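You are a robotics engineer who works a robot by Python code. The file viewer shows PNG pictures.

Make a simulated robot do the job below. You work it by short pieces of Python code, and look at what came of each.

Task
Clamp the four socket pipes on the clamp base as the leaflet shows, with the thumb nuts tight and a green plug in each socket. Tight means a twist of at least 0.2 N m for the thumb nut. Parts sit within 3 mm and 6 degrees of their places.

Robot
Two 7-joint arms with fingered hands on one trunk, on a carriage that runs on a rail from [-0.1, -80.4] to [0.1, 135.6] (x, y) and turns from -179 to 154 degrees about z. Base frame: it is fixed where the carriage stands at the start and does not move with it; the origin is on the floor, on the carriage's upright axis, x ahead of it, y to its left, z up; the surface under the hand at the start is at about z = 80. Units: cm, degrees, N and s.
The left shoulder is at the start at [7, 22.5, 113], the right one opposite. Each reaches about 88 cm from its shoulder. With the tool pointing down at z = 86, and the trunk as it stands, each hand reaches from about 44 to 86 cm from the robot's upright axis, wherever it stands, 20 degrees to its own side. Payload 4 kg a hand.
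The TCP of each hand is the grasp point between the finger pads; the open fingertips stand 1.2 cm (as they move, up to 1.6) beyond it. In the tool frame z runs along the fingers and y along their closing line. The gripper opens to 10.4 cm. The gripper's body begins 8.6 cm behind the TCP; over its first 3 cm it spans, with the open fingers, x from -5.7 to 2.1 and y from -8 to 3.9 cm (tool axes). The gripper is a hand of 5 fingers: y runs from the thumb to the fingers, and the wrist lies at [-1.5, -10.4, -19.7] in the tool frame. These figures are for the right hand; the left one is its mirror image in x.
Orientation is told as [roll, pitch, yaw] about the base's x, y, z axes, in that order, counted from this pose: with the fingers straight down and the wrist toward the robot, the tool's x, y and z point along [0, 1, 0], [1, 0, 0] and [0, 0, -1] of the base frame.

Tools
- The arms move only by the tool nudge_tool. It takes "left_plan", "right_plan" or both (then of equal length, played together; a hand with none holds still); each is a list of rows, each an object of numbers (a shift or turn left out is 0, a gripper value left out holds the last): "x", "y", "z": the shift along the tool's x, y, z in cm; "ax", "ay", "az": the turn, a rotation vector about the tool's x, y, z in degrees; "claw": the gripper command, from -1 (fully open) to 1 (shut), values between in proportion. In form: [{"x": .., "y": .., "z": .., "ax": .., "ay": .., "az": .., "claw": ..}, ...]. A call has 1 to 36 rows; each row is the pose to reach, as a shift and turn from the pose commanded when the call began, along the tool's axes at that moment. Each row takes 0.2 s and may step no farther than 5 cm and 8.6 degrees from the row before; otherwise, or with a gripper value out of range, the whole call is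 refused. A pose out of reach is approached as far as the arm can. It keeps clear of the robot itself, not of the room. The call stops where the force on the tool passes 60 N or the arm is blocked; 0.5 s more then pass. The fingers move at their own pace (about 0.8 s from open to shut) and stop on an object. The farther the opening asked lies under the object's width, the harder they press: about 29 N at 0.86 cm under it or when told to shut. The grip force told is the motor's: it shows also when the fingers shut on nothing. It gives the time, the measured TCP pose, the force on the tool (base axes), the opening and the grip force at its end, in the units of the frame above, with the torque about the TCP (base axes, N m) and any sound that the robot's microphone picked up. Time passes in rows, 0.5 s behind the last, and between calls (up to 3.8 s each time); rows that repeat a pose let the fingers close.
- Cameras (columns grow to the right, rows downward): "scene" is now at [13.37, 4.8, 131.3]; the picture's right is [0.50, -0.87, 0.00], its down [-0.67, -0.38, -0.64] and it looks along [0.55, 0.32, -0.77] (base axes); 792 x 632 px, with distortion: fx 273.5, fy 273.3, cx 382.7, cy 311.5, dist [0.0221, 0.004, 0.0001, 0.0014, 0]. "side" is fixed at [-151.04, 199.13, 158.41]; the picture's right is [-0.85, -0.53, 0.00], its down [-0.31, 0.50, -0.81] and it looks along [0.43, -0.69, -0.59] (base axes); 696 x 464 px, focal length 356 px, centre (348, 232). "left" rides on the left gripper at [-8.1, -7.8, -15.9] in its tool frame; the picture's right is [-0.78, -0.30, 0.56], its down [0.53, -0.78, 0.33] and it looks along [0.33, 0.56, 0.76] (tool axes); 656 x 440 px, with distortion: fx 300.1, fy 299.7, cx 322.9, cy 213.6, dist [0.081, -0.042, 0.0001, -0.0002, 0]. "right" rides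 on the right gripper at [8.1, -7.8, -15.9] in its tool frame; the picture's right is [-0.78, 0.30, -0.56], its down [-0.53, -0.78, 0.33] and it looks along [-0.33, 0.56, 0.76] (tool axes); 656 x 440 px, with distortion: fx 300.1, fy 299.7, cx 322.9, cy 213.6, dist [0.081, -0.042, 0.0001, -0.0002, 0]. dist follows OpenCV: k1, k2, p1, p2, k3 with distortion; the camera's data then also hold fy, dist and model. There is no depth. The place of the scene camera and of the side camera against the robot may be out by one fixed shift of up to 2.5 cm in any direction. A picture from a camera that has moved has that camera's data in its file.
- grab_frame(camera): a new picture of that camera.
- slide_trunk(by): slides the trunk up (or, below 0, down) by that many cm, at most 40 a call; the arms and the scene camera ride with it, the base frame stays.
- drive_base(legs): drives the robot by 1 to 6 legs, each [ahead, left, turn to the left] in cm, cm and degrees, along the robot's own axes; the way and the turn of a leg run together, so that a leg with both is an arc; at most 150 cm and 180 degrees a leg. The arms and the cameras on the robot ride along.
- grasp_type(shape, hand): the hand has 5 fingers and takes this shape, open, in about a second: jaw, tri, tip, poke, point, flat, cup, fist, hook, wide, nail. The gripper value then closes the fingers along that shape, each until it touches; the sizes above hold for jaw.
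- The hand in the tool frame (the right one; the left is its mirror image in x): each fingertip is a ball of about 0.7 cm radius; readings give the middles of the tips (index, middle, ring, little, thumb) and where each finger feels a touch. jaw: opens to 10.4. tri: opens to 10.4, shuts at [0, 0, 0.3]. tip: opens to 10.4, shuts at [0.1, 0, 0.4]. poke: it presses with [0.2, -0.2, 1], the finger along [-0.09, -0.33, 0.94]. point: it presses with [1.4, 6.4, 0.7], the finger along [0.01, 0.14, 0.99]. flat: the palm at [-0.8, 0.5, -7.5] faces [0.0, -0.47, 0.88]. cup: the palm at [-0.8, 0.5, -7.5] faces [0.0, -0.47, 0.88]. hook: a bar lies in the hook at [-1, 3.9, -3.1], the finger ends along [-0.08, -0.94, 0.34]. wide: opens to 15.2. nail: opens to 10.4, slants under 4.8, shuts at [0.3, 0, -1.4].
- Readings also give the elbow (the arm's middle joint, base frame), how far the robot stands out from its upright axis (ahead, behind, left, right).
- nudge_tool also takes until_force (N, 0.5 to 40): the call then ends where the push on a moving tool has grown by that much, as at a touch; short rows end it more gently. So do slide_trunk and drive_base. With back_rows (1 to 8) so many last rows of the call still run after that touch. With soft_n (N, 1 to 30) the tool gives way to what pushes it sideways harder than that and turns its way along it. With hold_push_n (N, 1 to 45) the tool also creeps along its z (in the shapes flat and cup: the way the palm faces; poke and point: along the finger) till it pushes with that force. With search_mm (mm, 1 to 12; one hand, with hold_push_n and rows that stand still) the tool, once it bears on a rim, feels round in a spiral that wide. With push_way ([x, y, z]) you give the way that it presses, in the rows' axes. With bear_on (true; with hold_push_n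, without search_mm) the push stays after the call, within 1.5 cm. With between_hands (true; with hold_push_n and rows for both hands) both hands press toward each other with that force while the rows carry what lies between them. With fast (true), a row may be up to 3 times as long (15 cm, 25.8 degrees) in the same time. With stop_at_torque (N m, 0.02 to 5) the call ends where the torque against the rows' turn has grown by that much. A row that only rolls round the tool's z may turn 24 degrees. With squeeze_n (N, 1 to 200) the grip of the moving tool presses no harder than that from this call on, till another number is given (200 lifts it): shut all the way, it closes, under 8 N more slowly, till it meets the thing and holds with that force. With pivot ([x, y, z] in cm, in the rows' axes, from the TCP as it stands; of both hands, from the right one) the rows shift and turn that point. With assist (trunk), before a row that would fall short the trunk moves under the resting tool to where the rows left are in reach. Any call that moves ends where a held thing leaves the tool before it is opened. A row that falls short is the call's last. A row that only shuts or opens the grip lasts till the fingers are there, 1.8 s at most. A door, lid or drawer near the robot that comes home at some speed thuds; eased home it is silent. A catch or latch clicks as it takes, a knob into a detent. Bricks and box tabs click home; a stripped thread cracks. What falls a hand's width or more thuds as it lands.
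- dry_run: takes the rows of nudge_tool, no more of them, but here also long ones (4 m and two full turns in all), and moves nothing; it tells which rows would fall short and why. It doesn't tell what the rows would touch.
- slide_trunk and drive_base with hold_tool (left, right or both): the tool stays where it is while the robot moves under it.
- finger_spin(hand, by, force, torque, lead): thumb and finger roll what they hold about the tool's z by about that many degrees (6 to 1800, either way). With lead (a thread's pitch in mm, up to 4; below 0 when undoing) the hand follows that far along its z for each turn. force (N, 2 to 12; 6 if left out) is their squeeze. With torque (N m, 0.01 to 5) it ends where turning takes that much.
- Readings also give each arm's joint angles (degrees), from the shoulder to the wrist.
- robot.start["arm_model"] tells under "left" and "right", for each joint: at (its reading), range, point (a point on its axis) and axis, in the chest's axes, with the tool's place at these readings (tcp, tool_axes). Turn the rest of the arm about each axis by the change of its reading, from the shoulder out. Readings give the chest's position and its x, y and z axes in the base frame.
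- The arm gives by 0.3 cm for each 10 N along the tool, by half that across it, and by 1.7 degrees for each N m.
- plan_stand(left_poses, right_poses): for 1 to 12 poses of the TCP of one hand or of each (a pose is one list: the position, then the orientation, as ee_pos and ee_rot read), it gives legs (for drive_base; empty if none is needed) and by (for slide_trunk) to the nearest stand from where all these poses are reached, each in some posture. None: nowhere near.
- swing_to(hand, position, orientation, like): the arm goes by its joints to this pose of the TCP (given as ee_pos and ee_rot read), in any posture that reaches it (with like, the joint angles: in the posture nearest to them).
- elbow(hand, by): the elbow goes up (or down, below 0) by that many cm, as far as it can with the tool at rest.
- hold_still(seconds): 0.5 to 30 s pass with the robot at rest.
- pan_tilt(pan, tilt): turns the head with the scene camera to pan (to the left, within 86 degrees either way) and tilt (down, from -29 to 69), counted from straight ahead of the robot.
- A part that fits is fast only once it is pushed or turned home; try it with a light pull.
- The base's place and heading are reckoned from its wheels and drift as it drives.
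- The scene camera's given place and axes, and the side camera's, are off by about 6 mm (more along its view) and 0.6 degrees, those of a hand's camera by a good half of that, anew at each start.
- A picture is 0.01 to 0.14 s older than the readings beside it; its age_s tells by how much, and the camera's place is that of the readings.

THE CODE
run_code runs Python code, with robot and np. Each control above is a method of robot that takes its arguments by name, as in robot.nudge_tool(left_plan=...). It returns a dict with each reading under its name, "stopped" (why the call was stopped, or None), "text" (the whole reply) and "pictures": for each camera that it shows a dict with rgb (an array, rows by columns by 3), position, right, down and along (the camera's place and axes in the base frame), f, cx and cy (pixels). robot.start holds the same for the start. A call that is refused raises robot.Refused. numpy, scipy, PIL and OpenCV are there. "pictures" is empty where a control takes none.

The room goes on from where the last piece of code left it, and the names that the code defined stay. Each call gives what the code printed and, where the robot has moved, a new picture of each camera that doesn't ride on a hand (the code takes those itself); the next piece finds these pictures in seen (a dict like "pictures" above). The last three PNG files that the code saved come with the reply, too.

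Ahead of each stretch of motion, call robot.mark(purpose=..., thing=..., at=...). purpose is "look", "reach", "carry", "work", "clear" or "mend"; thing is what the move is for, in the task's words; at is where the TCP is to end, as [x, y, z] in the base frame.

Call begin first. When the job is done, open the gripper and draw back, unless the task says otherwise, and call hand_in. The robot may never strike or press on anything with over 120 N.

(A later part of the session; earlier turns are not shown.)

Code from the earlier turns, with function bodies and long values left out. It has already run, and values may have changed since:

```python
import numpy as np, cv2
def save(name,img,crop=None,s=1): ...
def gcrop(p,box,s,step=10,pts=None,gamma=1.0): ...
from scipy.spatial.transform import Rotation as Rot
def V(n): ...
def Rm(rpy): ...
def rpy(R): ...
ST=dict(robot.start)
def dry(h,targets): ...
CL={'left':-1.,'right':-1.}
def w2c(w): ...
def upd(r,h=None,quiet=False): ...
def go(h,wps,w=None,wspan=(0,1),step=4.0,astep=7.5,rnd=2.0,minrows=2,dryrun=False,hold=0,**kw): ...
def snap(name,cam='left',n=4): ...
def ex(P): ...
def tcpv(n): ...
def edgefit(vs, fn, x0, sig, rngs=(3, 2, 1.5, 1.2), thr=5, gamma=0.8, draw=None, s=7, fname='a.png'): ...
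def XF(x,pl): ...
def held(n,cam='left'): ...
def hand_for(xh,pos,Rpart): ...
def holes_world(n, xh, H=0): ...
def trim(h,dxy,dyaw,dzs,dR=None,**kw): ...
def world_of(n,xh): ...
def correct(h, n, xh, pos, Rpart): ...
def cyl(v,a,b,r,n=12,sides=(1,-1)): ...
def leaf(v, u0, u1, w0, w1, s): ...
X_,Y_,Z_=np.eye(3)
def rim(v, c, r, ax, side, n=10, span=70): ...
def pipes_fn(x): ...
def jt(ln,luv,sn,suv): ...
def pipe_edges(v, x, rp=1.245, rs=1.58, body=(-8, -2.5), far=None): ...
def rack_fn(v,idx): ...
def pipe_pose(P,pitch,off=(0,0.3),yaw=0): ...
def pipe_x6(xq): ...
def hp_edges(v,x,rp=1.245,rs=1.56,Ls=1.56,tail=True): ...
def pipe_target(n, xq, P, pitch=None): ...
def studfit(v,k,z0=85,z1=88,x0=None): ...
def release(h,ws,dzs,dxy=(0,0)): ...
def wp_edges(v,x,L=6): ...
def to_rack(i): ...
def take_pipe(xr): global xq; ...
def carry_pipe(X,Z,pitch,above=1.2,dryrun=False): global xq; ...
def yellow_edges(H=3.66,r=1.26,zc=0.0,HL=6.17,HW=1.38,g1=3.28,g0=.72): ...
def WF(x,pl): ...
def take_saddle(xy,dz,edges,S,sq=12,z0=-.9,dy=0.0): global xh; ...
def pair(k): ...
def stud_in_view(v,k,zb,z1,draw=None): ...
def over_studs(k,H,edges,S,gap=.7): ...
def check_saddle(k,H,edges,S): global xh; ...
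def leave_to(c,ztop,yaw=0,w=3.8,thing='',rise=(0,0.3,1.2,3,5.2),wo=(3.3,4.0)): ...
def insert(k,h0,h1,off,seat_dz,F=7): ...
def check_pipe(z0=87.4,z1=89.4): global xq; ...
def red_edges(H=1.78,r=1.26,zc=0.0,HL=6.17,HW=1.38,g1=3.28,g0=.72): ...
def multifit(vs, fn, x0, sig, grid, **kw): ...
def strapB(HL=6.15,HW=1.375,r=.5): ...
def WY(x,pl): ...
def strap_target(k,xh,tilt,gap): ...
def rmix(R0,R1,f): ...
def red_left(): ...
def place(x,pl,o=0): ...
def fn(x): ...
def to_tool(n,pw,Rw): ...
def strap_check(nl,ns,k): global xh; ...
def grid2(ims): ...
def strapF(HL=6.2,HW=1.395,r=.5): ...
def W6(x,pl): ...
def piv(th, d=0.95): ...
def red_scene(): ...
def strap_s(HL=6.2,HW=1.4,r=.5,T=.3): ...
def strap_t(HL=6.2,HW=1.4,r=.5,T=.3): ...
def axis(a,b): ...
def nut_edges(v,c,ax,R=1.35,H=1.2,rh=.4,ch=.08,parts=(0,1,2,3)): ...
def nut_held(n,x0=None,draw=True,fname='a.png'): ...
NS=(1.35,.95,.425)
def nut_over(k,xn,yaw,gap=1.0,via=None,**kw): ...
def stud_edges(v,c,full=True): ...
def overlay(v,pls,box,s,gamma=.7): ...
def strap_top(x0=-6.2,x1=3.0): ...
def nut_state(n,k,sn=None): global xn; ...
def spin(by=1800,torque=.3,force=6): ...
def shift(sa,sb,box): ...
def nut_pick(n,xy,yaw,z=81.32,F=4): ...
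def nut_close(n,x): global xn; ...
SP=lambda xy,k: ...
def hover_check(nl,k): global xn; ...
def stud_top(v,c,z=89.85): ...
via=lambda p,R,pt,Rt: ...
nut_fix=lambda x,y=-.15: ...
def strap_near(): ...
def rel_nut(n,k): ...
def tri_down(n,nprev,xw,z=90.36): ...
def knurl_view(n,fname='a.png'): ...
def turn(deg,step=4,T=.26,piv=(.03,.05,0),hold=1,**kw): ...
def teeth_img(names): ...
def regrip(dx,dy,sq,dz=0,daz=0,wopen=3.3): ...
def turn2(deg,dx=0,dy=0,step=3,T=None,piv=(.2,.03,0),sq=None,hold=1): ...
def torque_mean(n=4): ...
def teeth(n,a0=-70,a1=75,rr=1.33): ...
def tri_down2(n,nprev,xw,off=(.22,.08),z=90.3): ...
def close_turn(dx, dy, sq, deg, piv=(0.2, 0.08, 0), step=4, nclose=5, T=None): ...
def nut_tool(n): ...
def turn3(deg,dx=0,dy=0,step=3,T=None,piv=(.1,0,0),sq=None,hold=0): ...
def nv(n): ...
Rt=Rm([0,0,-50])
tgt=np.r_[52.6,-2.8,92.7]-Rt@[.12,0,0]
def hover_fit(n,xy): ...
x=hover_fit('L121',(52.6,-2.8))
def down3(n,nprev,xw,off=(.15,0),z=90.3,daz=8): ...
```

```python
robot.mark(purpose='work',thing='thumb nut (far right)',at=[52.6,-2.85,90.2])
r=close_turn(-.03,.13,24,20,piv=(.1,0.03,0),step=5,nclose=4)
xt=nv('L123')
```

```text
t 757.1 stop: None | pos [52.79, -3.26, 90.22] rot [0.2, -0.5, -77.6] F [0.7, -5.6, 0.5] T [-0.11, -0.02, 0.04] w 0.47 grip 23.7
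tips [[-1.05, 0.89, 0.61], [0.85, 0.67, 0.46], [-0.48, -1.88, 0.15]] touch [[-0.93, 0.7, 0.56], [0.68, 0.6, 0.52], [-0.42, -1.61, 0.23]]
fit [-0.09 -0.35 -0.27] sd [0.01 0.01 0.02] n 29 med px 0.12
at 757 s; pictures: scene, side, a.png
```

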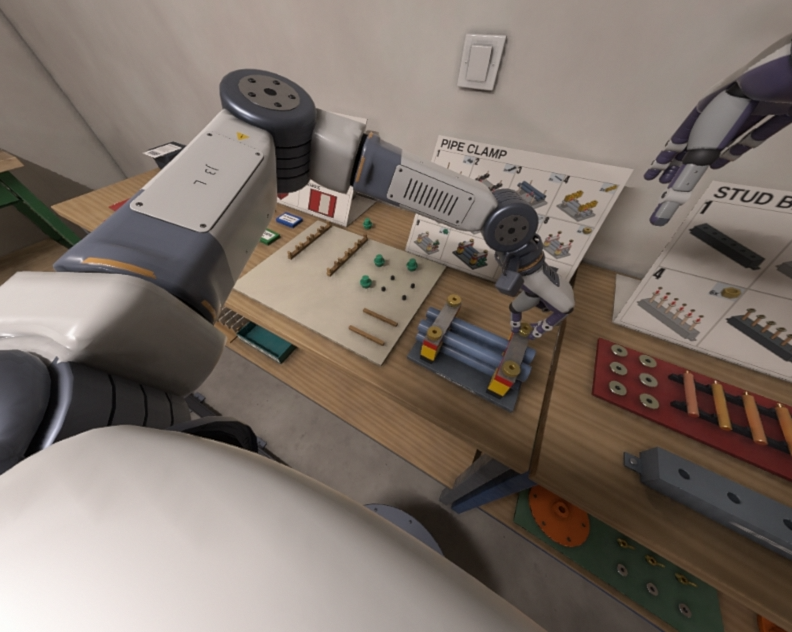

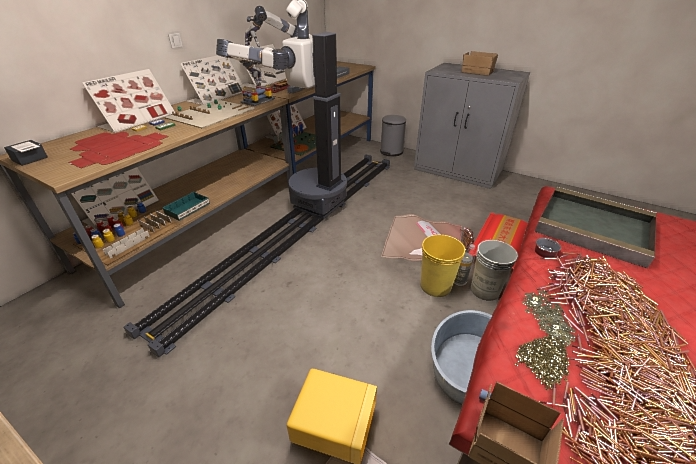

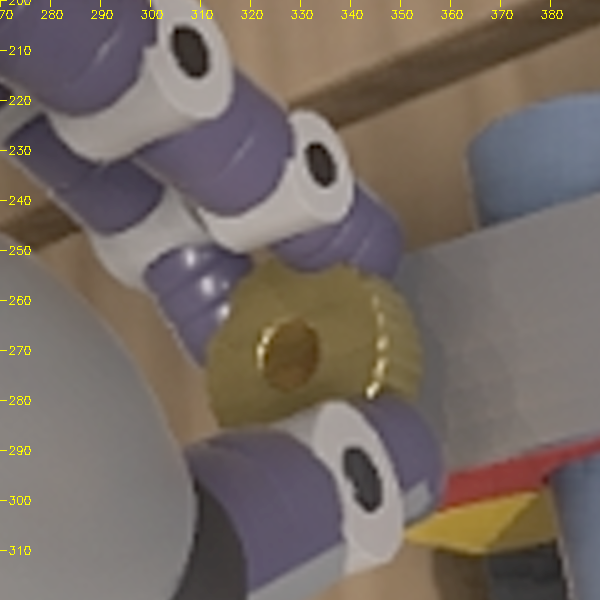

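```python
robot.mark(purpose='mend',thing='thumb nut (far right)',at=[52.6,-2.9,90.35])
rows=[dict(claw=w2c(3.4))]*2+[dict(x=-.13,y=-.22,z=-.18,claw=w2c(3.4))]*2
r=upd(robot.nudge_tool(left_plan=rows),'left'); CL['left']=w2c(3.4)
v=snap('L124',n=6); p,R=tcpv('L124'); print(p,rpy(R))
t=held('L124'); xt=multifit([t],lambda x:[nut_edges(t,x[:3],-Z_,*NS)],[0.1,.06,-.2],[.3,.3,.3],[(0,np.arange(-.7,.71,.1)),(1,np.arange(-.4,.41,.1))],draw=(270,200,390,320),s=6)
x=edgefit([v],lambda x:[nut_edges(v,x[:3],Z_,*NS)],[*(p+R@xt)[:2],90.55],[.3,.3,.03],rngs=(3,2,1.5)); print('in tool',R.T@(x-p))
```

```text
t 760.4 stop: None | pos [52.42, -2.79, 90.2] rot [0.0, 0.0, -77.6] F [0.4, 0.4, -0.3] T [0.01, 0.02, 0.02] w 3.51 grip 0.1
[52.59 -2.89 90.21] [  0.15   0.11 -77.7 ]
fit [ 0.11  0.09 -0.25] sd [0.04 0.04 0.08] n 53 med px 0.12
fit [52.67 -2.92 90.54] sd [0.02 0.01 0.03] n 56 med px 0.13
in tool [ 0.07  0.05 -0.33]
at 760 s; pictures: scene, side, a.png
```

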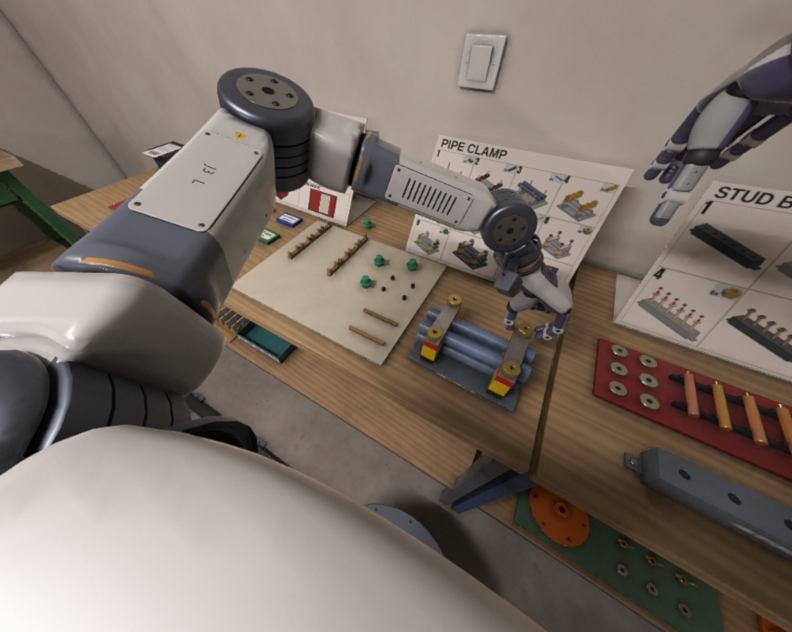

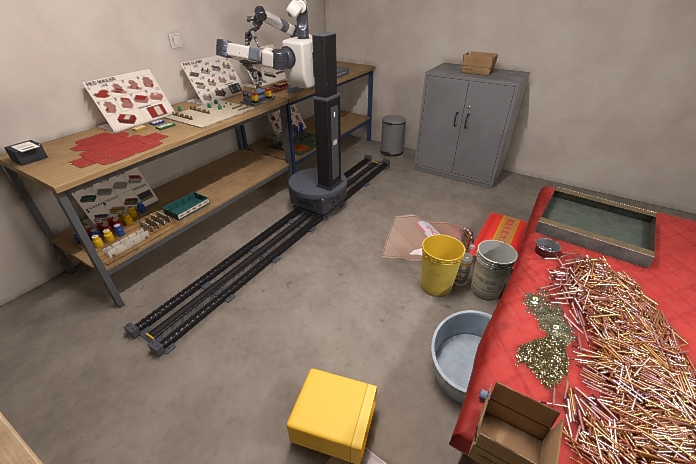

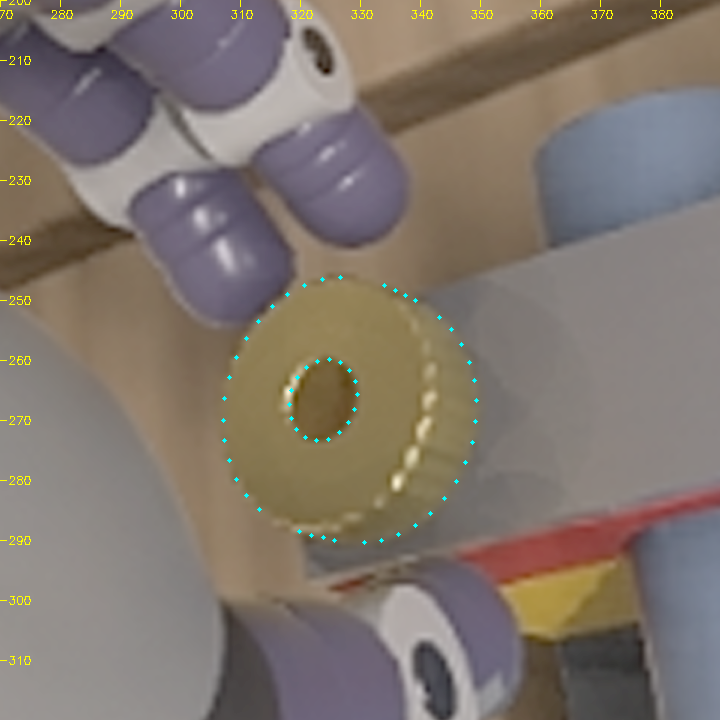

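```python
def close_turn(dx,dy,sq,deg,piv=(.2,.08,0),step=4,nclose=4,T=None,dz=0,dx2=0):
    rows=[dict(x=dx,y=dy,z=dz,claw=w2c(3.1))]+[dict(x=dx,y=dy,z=dz,claw=1)]*nclose
    n=int(round(deg/step)); rows+=[dict(x=dx+dx2*(i+1)/n,y=dy,z=dz,az=deg*(i+1)/n,claw=1) for i in range(n)]
    kw={} if T is None else dict(stop_at_torque=T)
    r=upd(robot.nudge_tool(left_plan=rows,squeeze_n=sq,pivot=list(piv),**kw),'left'); CL['left']=1
    print('tips',[r['left_fingertips'][i] for i in(0,1,4)],'touch',[r['left_touch'][i] for i in (0,1,4)] if r.get('left_touch') else None); return r
robot.mark(purpose='work',thing='thumb nut (far right)',at=[52.6,-2.9,90.3])
r=close_turn(-.08,0,23,16,piv=(.15,0.05,0),step=4,dz=-.15,dx2=.05)
xt=nv('L125')
```

```text
t 763.0 stop: None | pos [52.5, -2.71, 90.43] rot [0.2, 0.0, -93.9] F [0.5, -0.4, -1.8] T [0.0, 0.02, 0.17] w 1.88 grip 23.3
tips [[-0.91, 1.54, 0.33], [0.89, 1.7, 0.42], [-0.37, -1.69, 0.28]] touch [[-0.58, 1.19, 0.41], [0.76, 1.37, 0.42], [-0.26, -1.19, 0.29]]
fit [ 0.05  0.1  -0.27] sd [0.01 0.01 0.02] n 32 med px 0.16
at 763 s; pictures: scene, side, a.png
```

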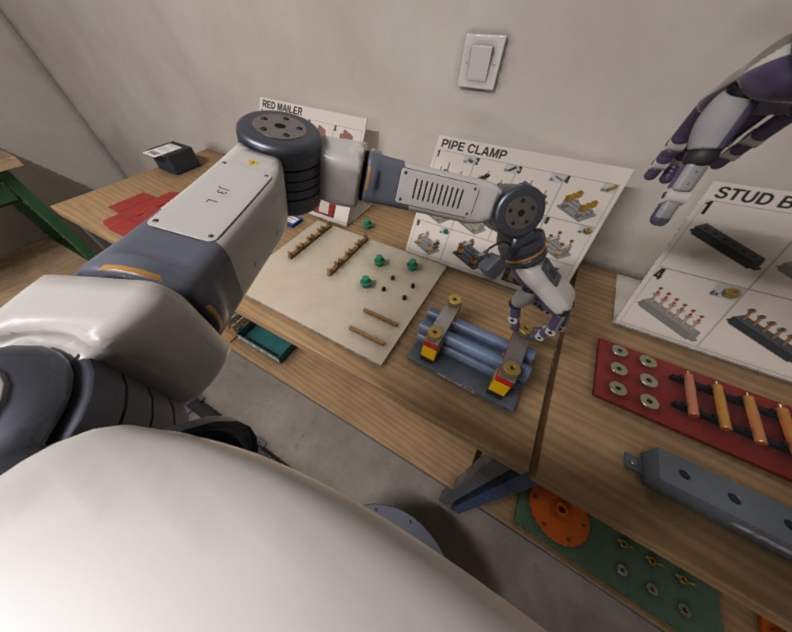

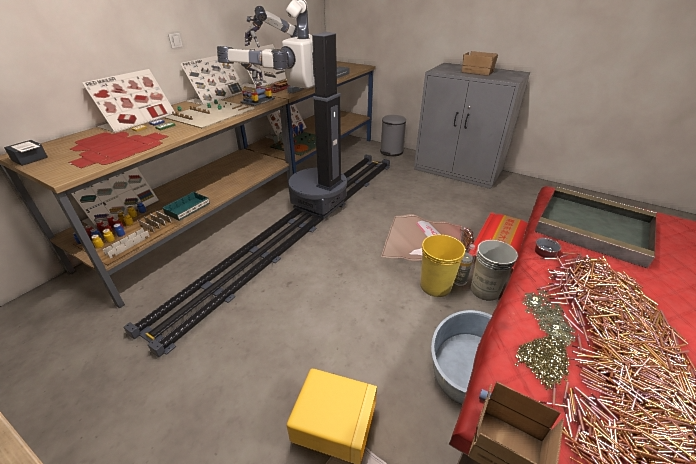

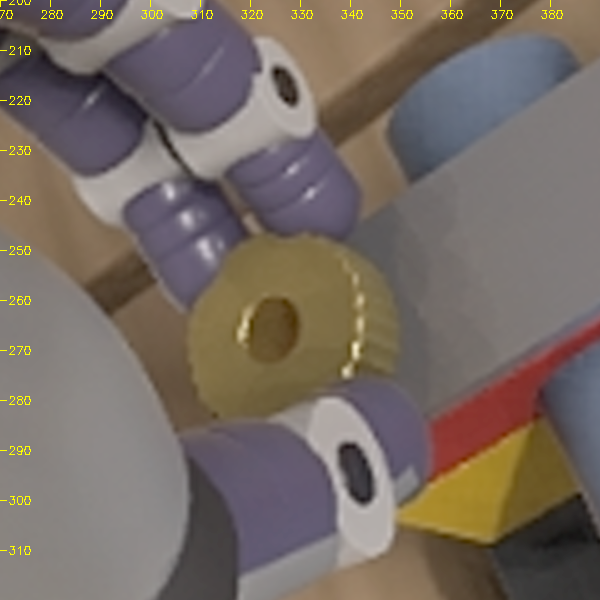

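```python
r=turn3(14,dx=.08,dy=.03,step=3.5,piv=(.1,0.08,0),sq=27)
xt=nv('L126')
```

```text
t 764.3 stop: None | pos [52.42, -2.72, 90.31] rot [0.2, -0.2, -107.4] F [-2.5, 3.2, 0.0] T [-0.04, 0.01, 0.19] w 1.74 grip 26.7
tips [[-0.97, 1.61, 0.35], [0.89, 1.7, 0.42], [-0.42, -1.59, 0.17]] []
fit [ 0.12  0.14 -0.27] sd [0.01 0.01 0.02] n 30 med px 0.14
at 764 s; pictures: scene, side, a.png
```

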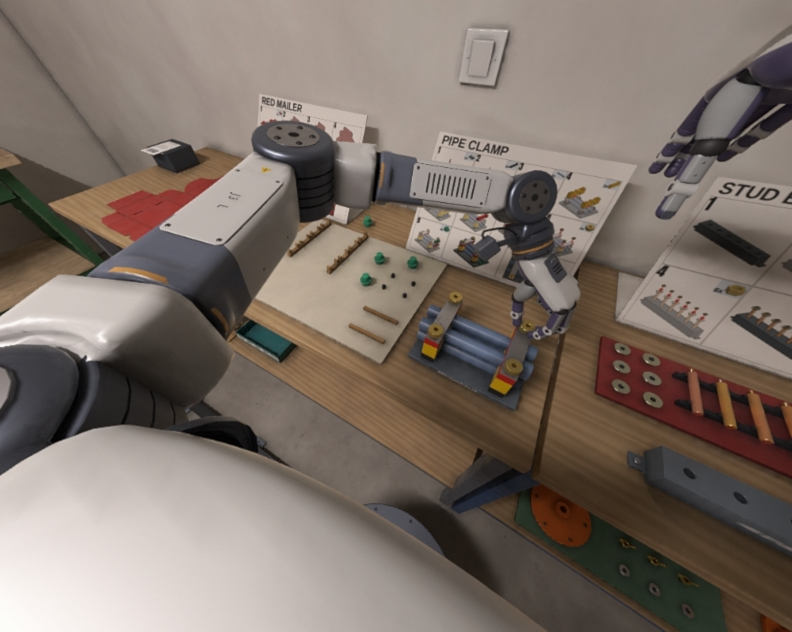

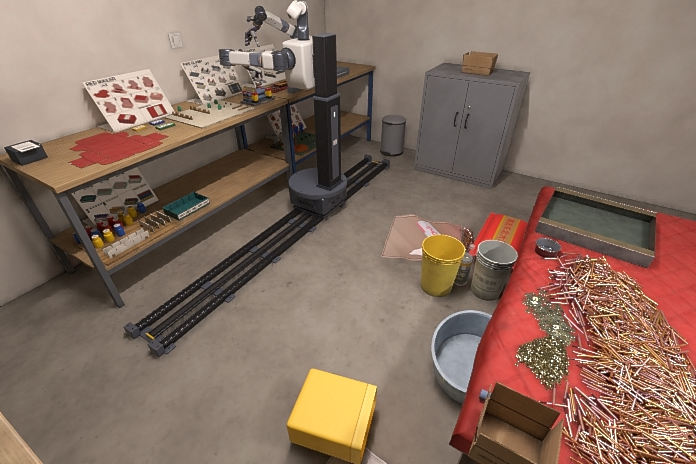

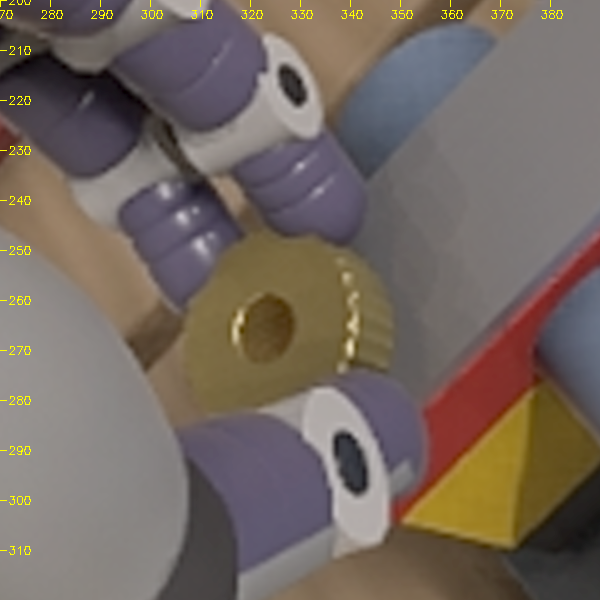

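```python
r=turn3(14,dx=.16,dy=.08,step=3.5,piv=(.1,0.1,0))
xt=nv('L127')
```

```text
t 765.6 stop: None | pos [52.63, -2.68, 90.27] rot [0.2, -0.5, -121.3] F [-2.3, 2.7, 0.1] T [-0.01, 0.02, 0.21] w 1.74 grip 27.3
tips [[-1.02, 1.58, 0.32], [0.91, 1.6, 0.35], [0.26, -1.6, 0.16]] []
fit [ 0.01  0.16 -0.27] sd [0.02 0.02 0.02] n 32 med px 0.21
at 766 s; pictures: scene, side, a.png
```

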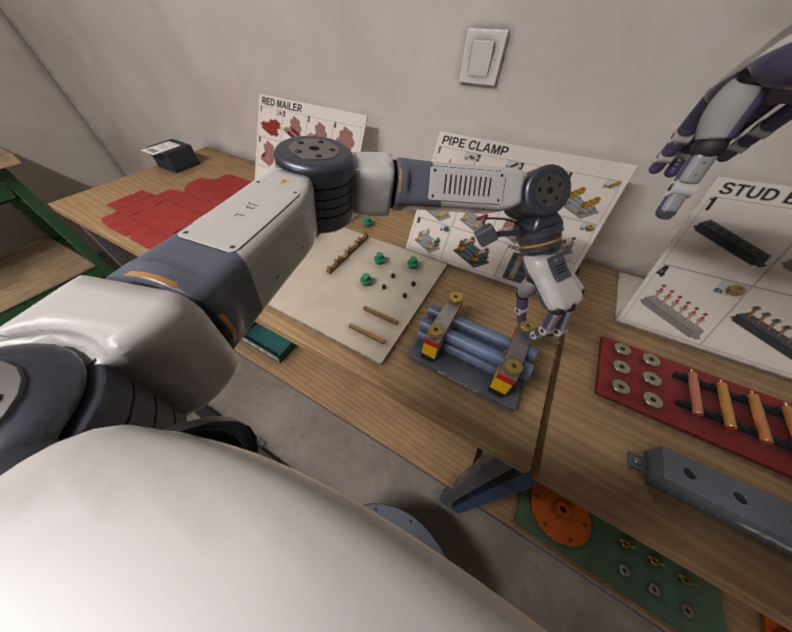

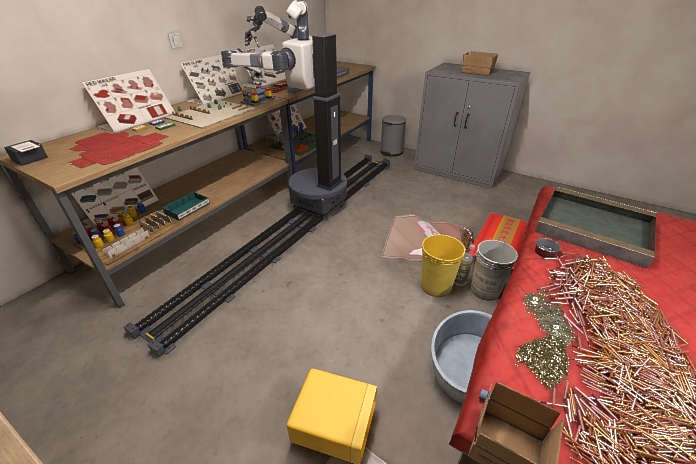

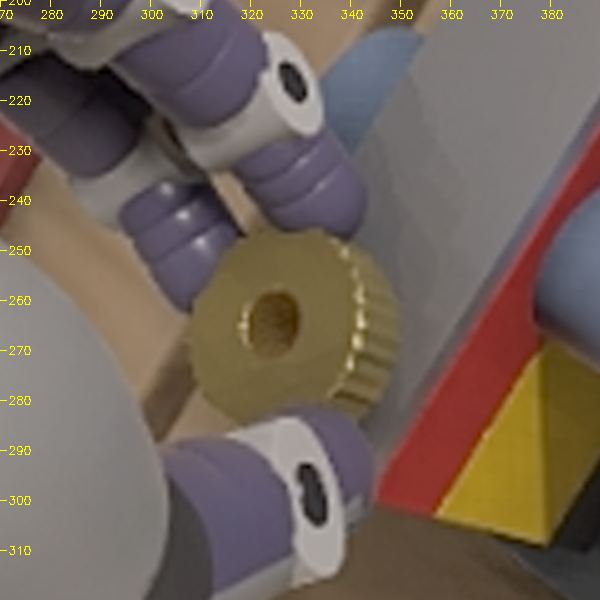

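```python
r=turn3(12,dx=-.02,dy=.08,step=4,piv=(.05,0.1,0),sq=29)
xt=nv('L128'); teeth_img(['L124','L125','L126','L127','L128'])
save('b.png',gcrop(V('L128'),(270,200,390,320),5,gamma=.7))
```

```text
t 766.6 stop: None | pos [52.77, -2.88, 90.34] rot [0.4, -0.4, -133.2] F [0.9, 2.6, -0.2] T [0.03, 0.03, 0.22] w 1.74 grip 28.8
tips [[-0.9, 1.68, 0.37], [0.82, 1.55, 0.22], [-0.06, -1.62, 0.17]] []
fit [-0.12  0.12 -0.26] sd [0.02 0.02 0.02] n 30 med px 0.28
fit [ 0.1   0.08 -0.27] sd [0.01 0.01 0.02] n 32 med px 0.20
L124 teeth 28 283
fit [ 0.05  0.1  -0.27] sd [0.01 0.01 0.02] n 32 med px 0.16
L125 teeth 33 704
fit [ 0.12  0.14 -0.27] sd [0.01 0.01 0.02] n 30 med px 0.14
L126 teeth 35 908
fit [ 0.01  0.16 -0.27] sd [0.02 0.02 0.02] n 32 med px 0.21
L127 teeth 32 934
fit [-0.12  0.12 -0.26] sd [0.02 0.02 0.02] n 30 med px 0.28
L128 teeth 32 1160
at 767 s; pictures: scene, side, a.png, b.png
```

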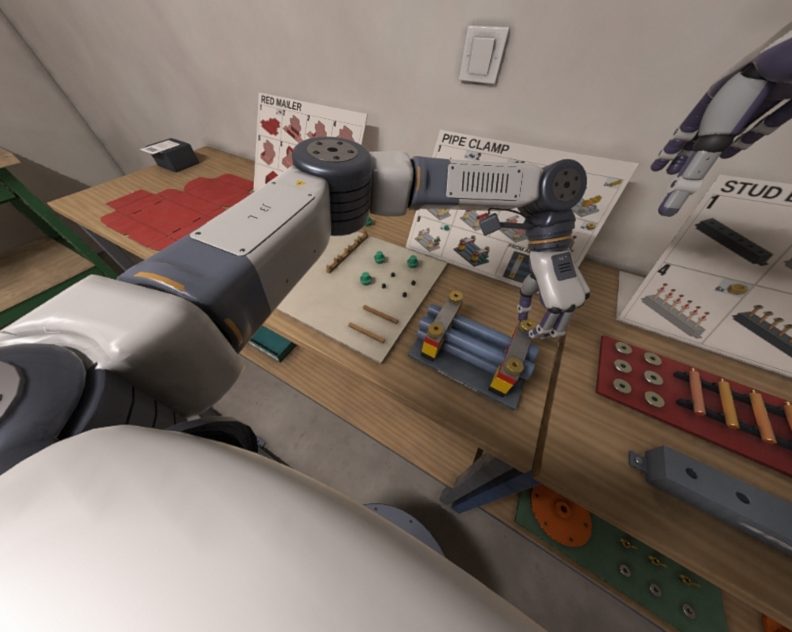

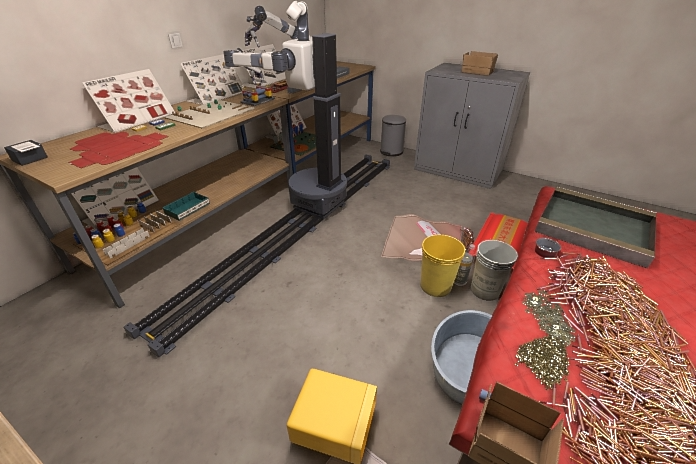

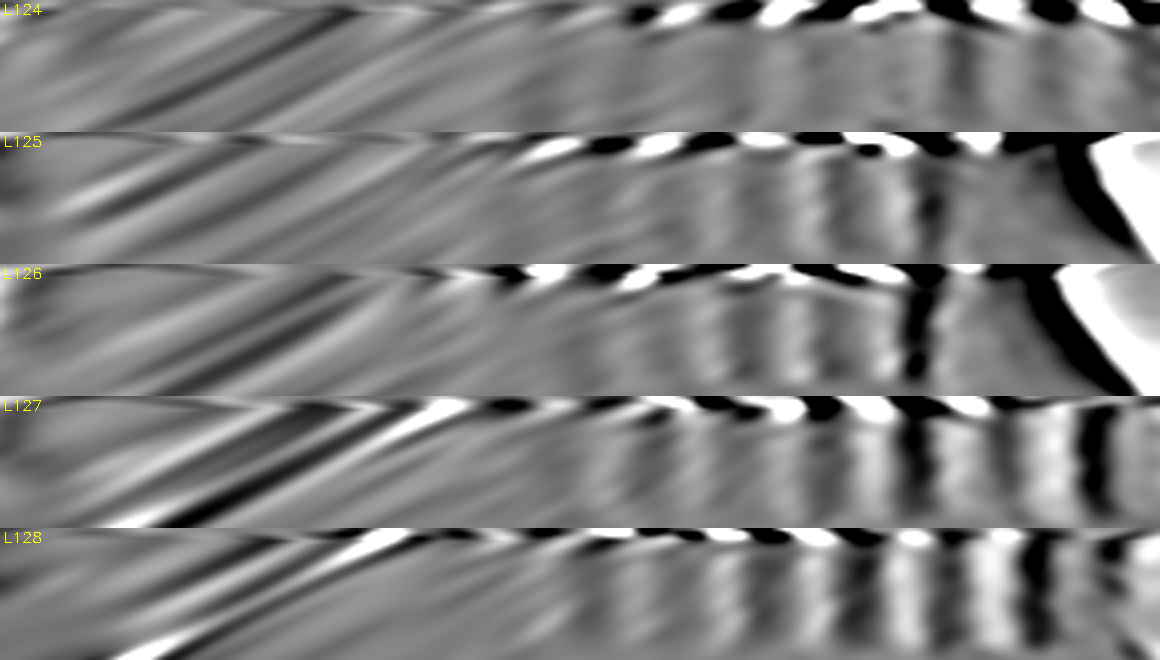

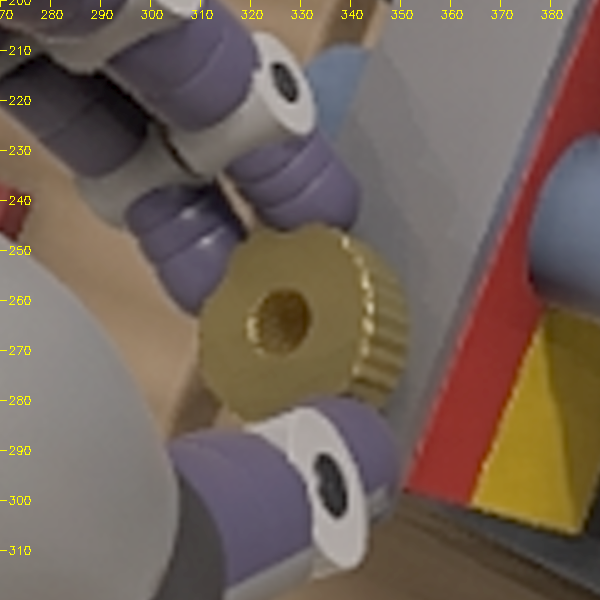

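```python
torque_mean(3); print(ST["left joints allow a turn about the tool's z of"],ST['left_joint angles'])
```

```text
Tz [0.25, 0.27, 0.23] mean 0.250 F [ 0.5  2.2 -0. ] tips [[-0.9, 1.68, 0.37], [0.82, 1.55, 0.22], [-0.06, -1.62, 0.17]] 28.8
[50.0, -70.0] [89.4, 13.3, -96.0, 67.1, 129.3, -78.7, -85.4]
at 768 s; pictures: scene, side
```

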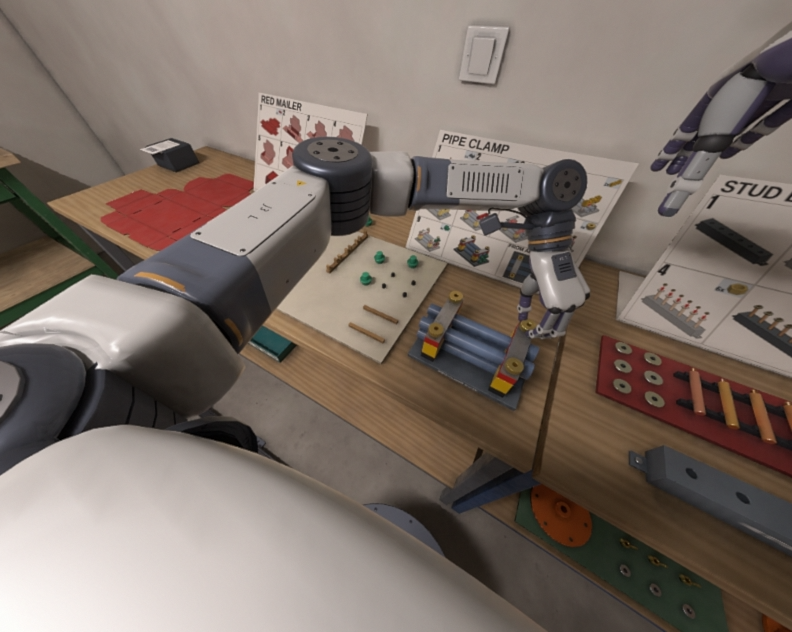

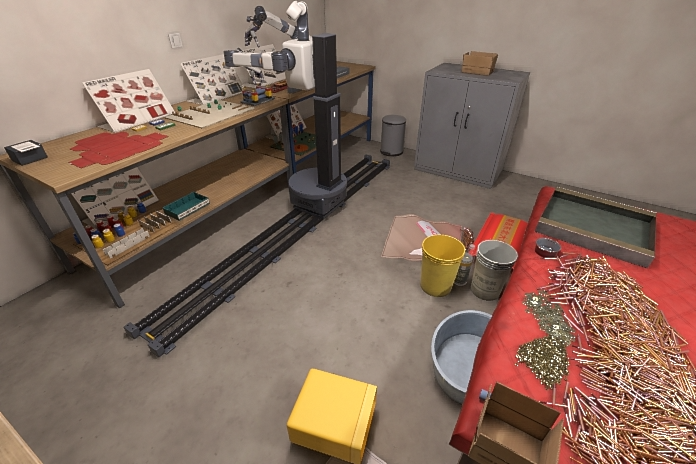

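```python
r=turn3(9,dx=-.04,dy=.04,step=3,piv=(-.03,0.1,0),hold=1)
xt=nv('L129')
```

```text
t 769.0 stop: None | pos [52.66, -2.87, 90.35] rot [0.2, 0.1, -142.5] F [2.2, 0.2, -1.1] T [0.06, 0.03, 0.27] w 1.74 grip 28.8
tips [[-0.76, 1.7, 0.46], [0.92, 1.49, 0.24], [-0.21, -1.77, 0.28]] []
fit [-0.2   0.09 -0.27] sd [0.01 0.01 0.02] n 29 med px 0.17
at 769 s; pictures: scene, side, a.png
```

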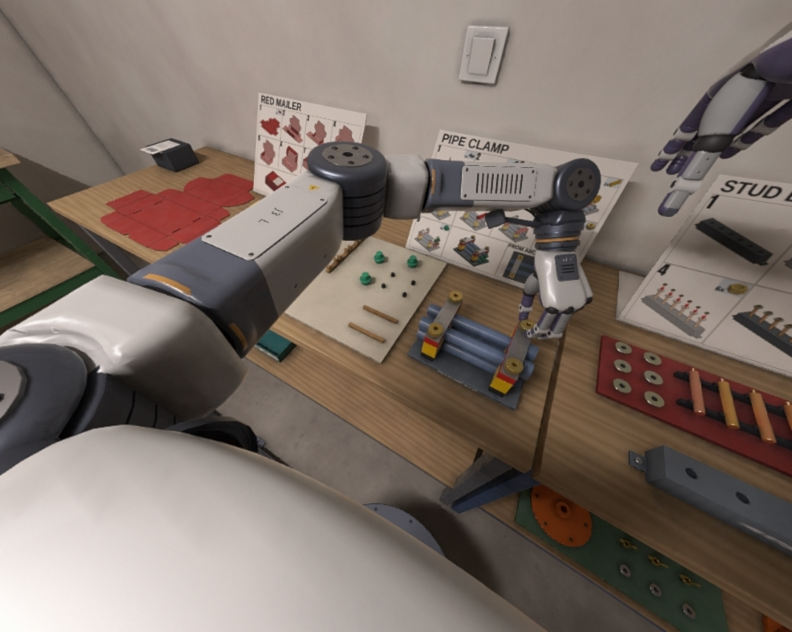

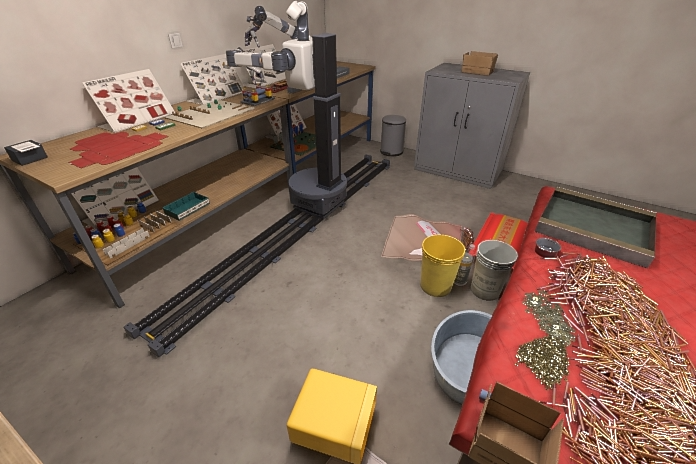

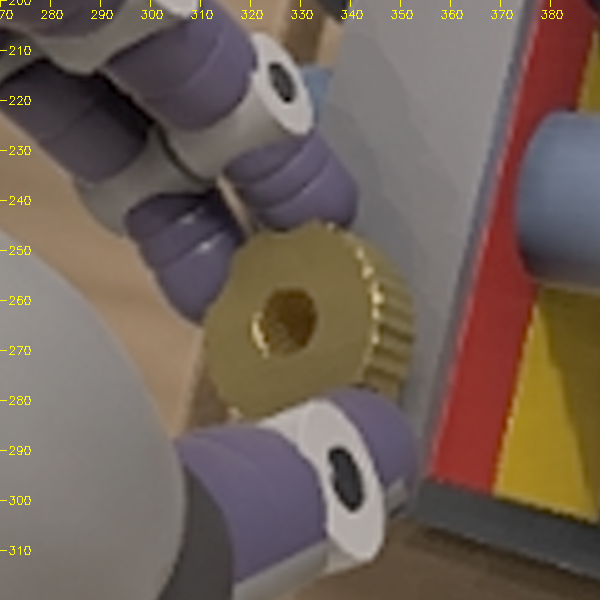

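```python
robot.mark(purpose='clear',thing='thumb nut (far right)',at=[52.7,-2.9,93])
CL['left']=1
r=release('left',[3.2,4.2,4.2,4.2],[0,.2,1.2,2.6])
robot.mark(purpose='reach',thing='thumb nut (near right)',at=[43.05,-2.85,90.35])
Rt=Rm([0,0,-58]); tgt=np.r_[43.05,-2.85,92.7]-Rt@[.1,0,0]
print(dry('left',[[*tgt,0,0,-58],[43.05,-2.85,90.3,0,0,-66],[43.05,-2.85,90.3,0,0,-140]]))
r=go('left',[[47.8,-2.8,93.8,0,0,-100],[*tgt,0,0,-58]],w=4.2,hold=1)
x=hover_fit('L130',(43.05,-2.85))
```

```text
t 770.9 stop: None | pos [52.56, -3.04, 93.11] rot [0.2, 0.1, -142.8] F [0.3, 0.1, -0.4] T [0.0, 0.0, -0.02] w 4.34 grip 0.0
every row is in reach
left fingertips at the last pose, as now bent (base frame): [[40.3, -3.9, 89.9], [41.5, -5.3, 90.0], [45.2, -4.2, 95.9], [46.0, -5.0, 96.5], [45.2, -0.9, 90.0]]
t 774.0 stop: None | pos [42.96, -3.0, 92.77] rot [-0.3, -0.1, -58.1] F [0.0, -0.5, 0.0] T [0.0, 0.01, -0.01] w 4.34 grip 0.1
[43.05 -2.92 92.7 ] [ -0.24   0.06 -58.08] [115.9, 24.6, -120.7, 122.0, 68.8, -33.4, 53.2] [0.02, 0.05, 114.08]
fit [43.15 -2.61 90.54] sd [0.02 0.01 0.03] n 57 med px 0.11
in tool [ 0.25 -0.21  2.16]
at 774 s; pictures: scene, side, a.png
```

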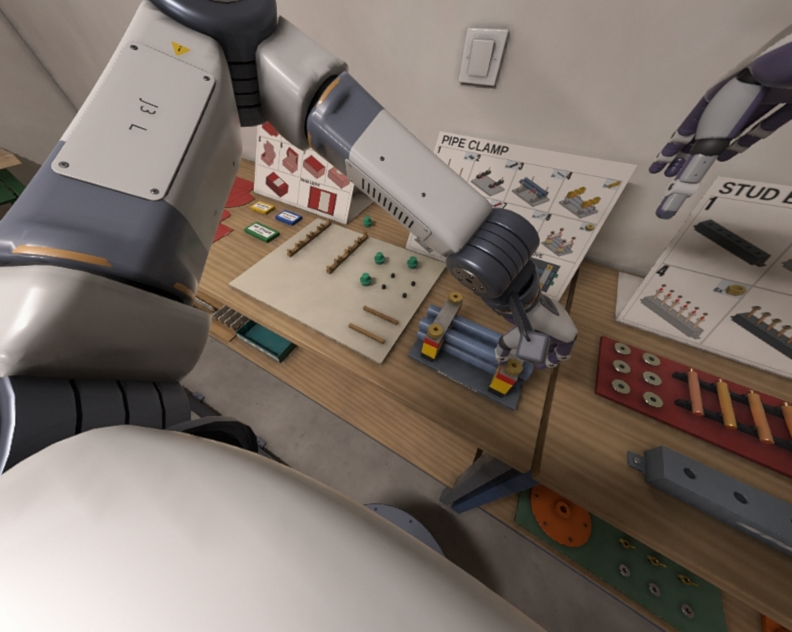

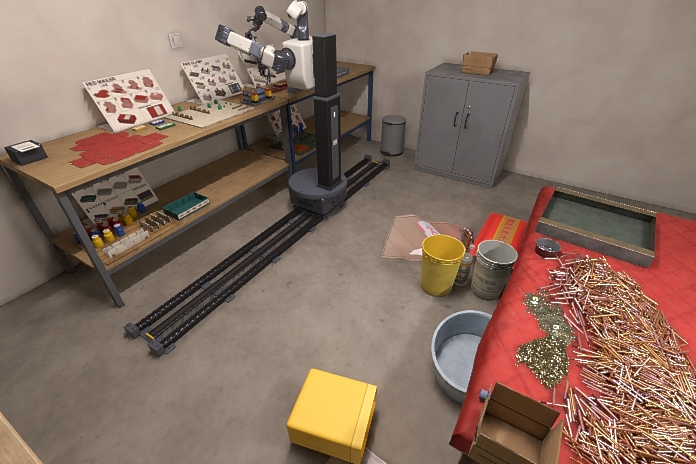

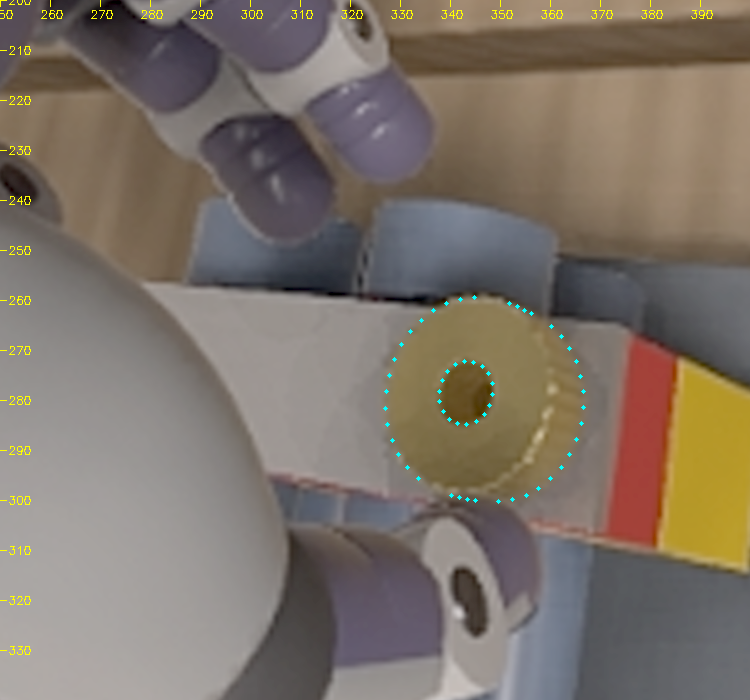

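```python
xt=down3('L131','L130',x,off=(.1,.0),z=90.38)
```

```text
t 775.4 stop: None | pos [42.85, -2.6, 90.32] rot [-0.2, 0.0, -66.0] F [-0.1, 0.5, 0.1] T [0.03, 0.0, 0.01] w 3.91 grip 0.0
None
[42.81 -2.63 90.2 ] [ -0.22   0.21 -66.08]
fit [ 0.06  0.06 -0.28] sd [0.01 0.01 0.02] n 34 med px 0.19
at 775 s; pictures: scene, side, a.png
```

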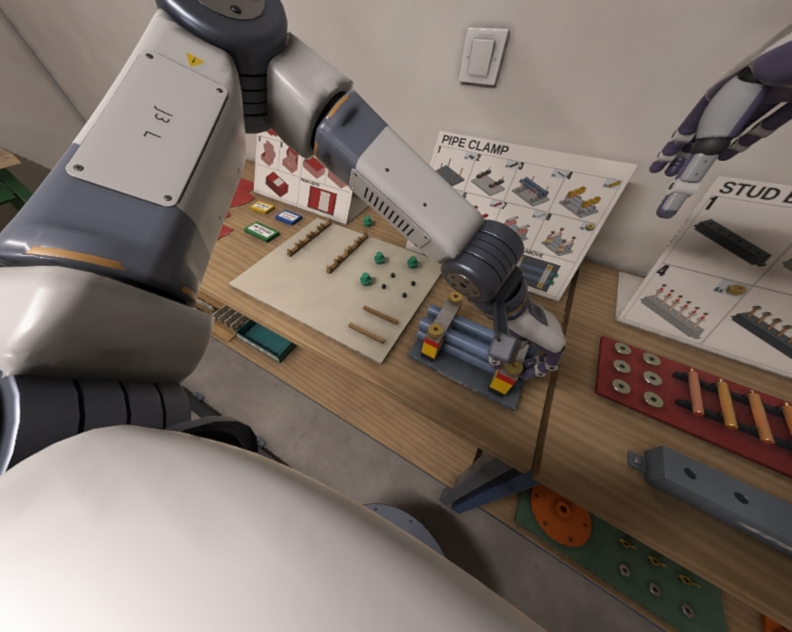

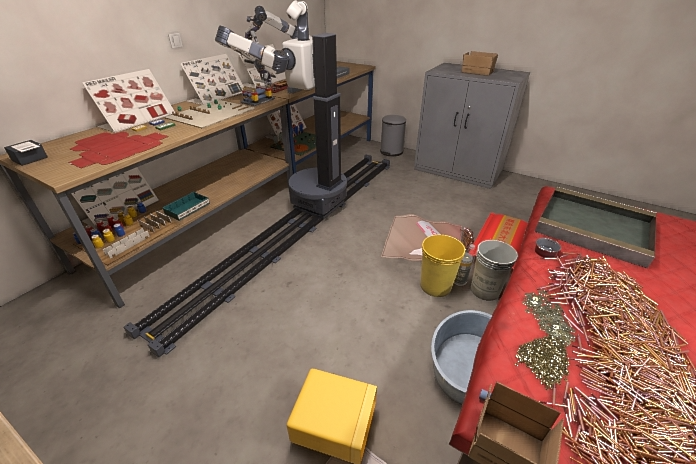

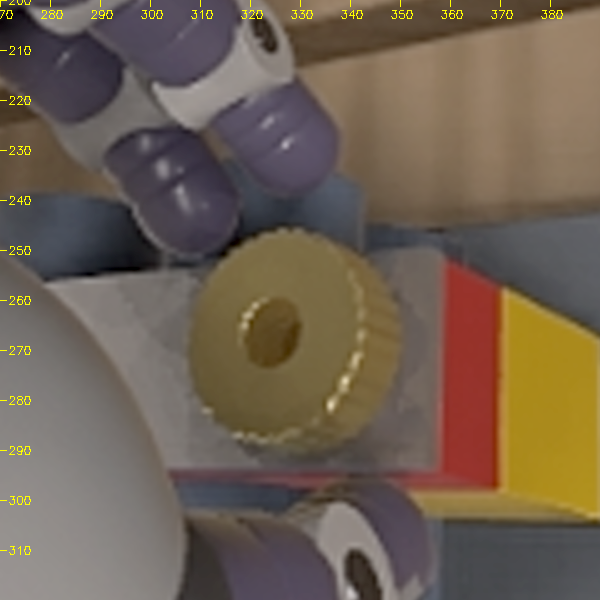

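```python
robot.mark(purpose='work',thing='thumb nut (near right)',at=[42.85,-2.65,90.35])
r=close_turn(-.04,-.02,23,20,piv=(.08,0.07,0),step=4,dz=-.1,dx2=.04)
xt=nv('L132')
```

```text
t 778.6 stop: None | pos [42.96, -2.55, 90.49] rot [-0.1, 0.1, -85.6] F [1.6, -1.8, -0.2] T [-0.01, -0.02, 0.15] w 1.98 grip 23.0
tips [[-0.93, 1.61, 0.44], [0.98, 1.48, 0.27], [-0.33, -1.59, 0.28]] touch [[-0.77, 1.22, 0.43], [0.66, 1.22, 0.31], [-0.31, -1.17, 0.22]]
fit [-0.06  0.07 -0.27] sd [0.01 0.01 0.02] n 33 med px 0.21
at 779 s; pictures: scene, side, a.png
```

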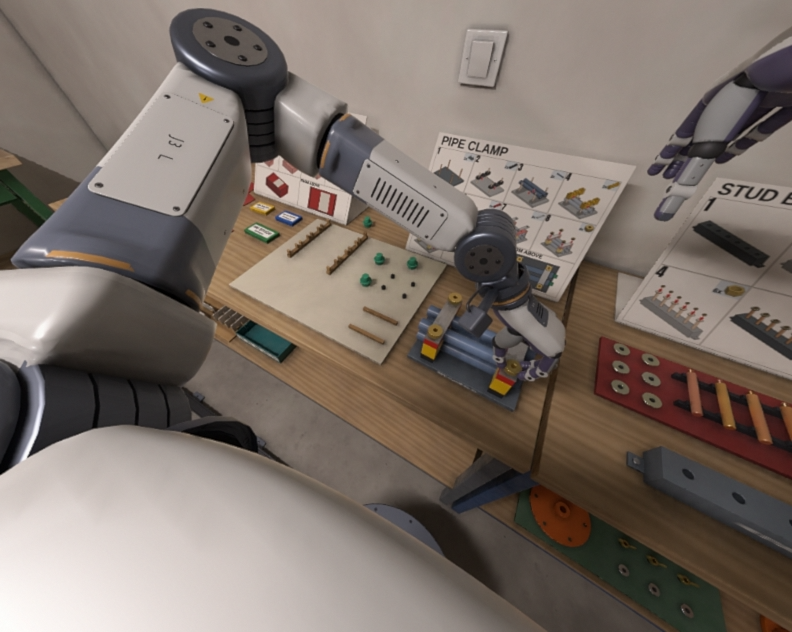

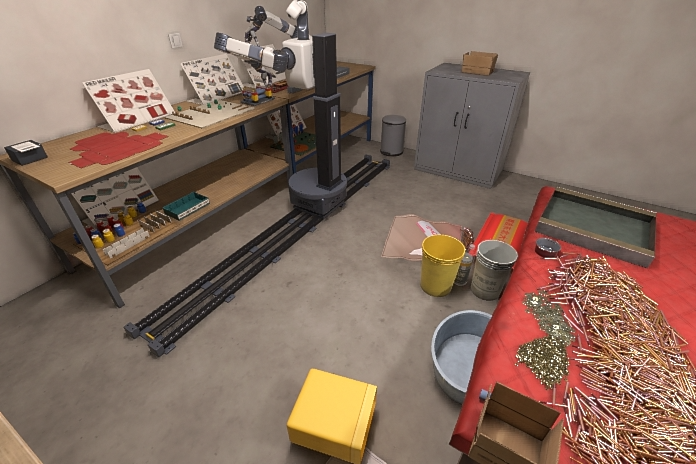

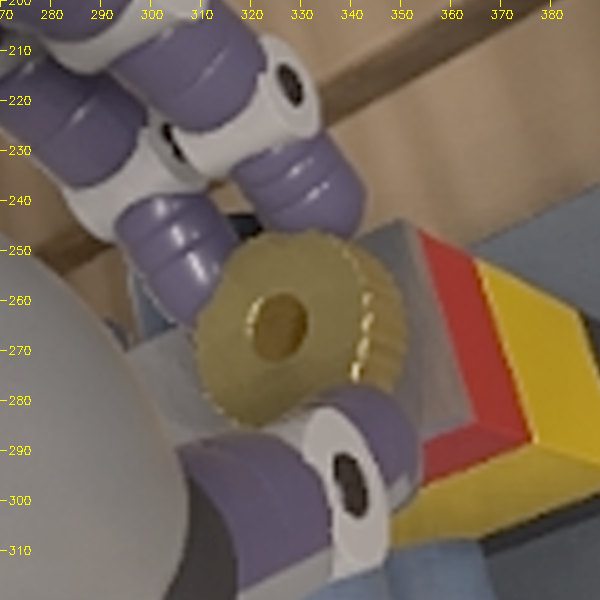

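```python
r=turn3(20,dx=.05,dy=.02,step=4,piv=(.02,0.08,0),sq=28)
xt=nv('L133')
```

```text
t 780.0 stop: None | pos [43.13, -2.56, 90.31] rot [-0.1, 0.0, -105.7] F [1.1, -3.0, -0.2] T [-0.01, -0.03, 0.21] w 1.85 grip 28.3
tips [[-0.99, 1.6, 0.21], [0.98, 1.5, 0.28], [-0.33, -1.59, 0.28]] []
fit [-0.1   0.09 -0.27] sd [0.01 0.02 0.02] n 32 med px 0.20
at 780 s; pictures: scene, side, a.png
```

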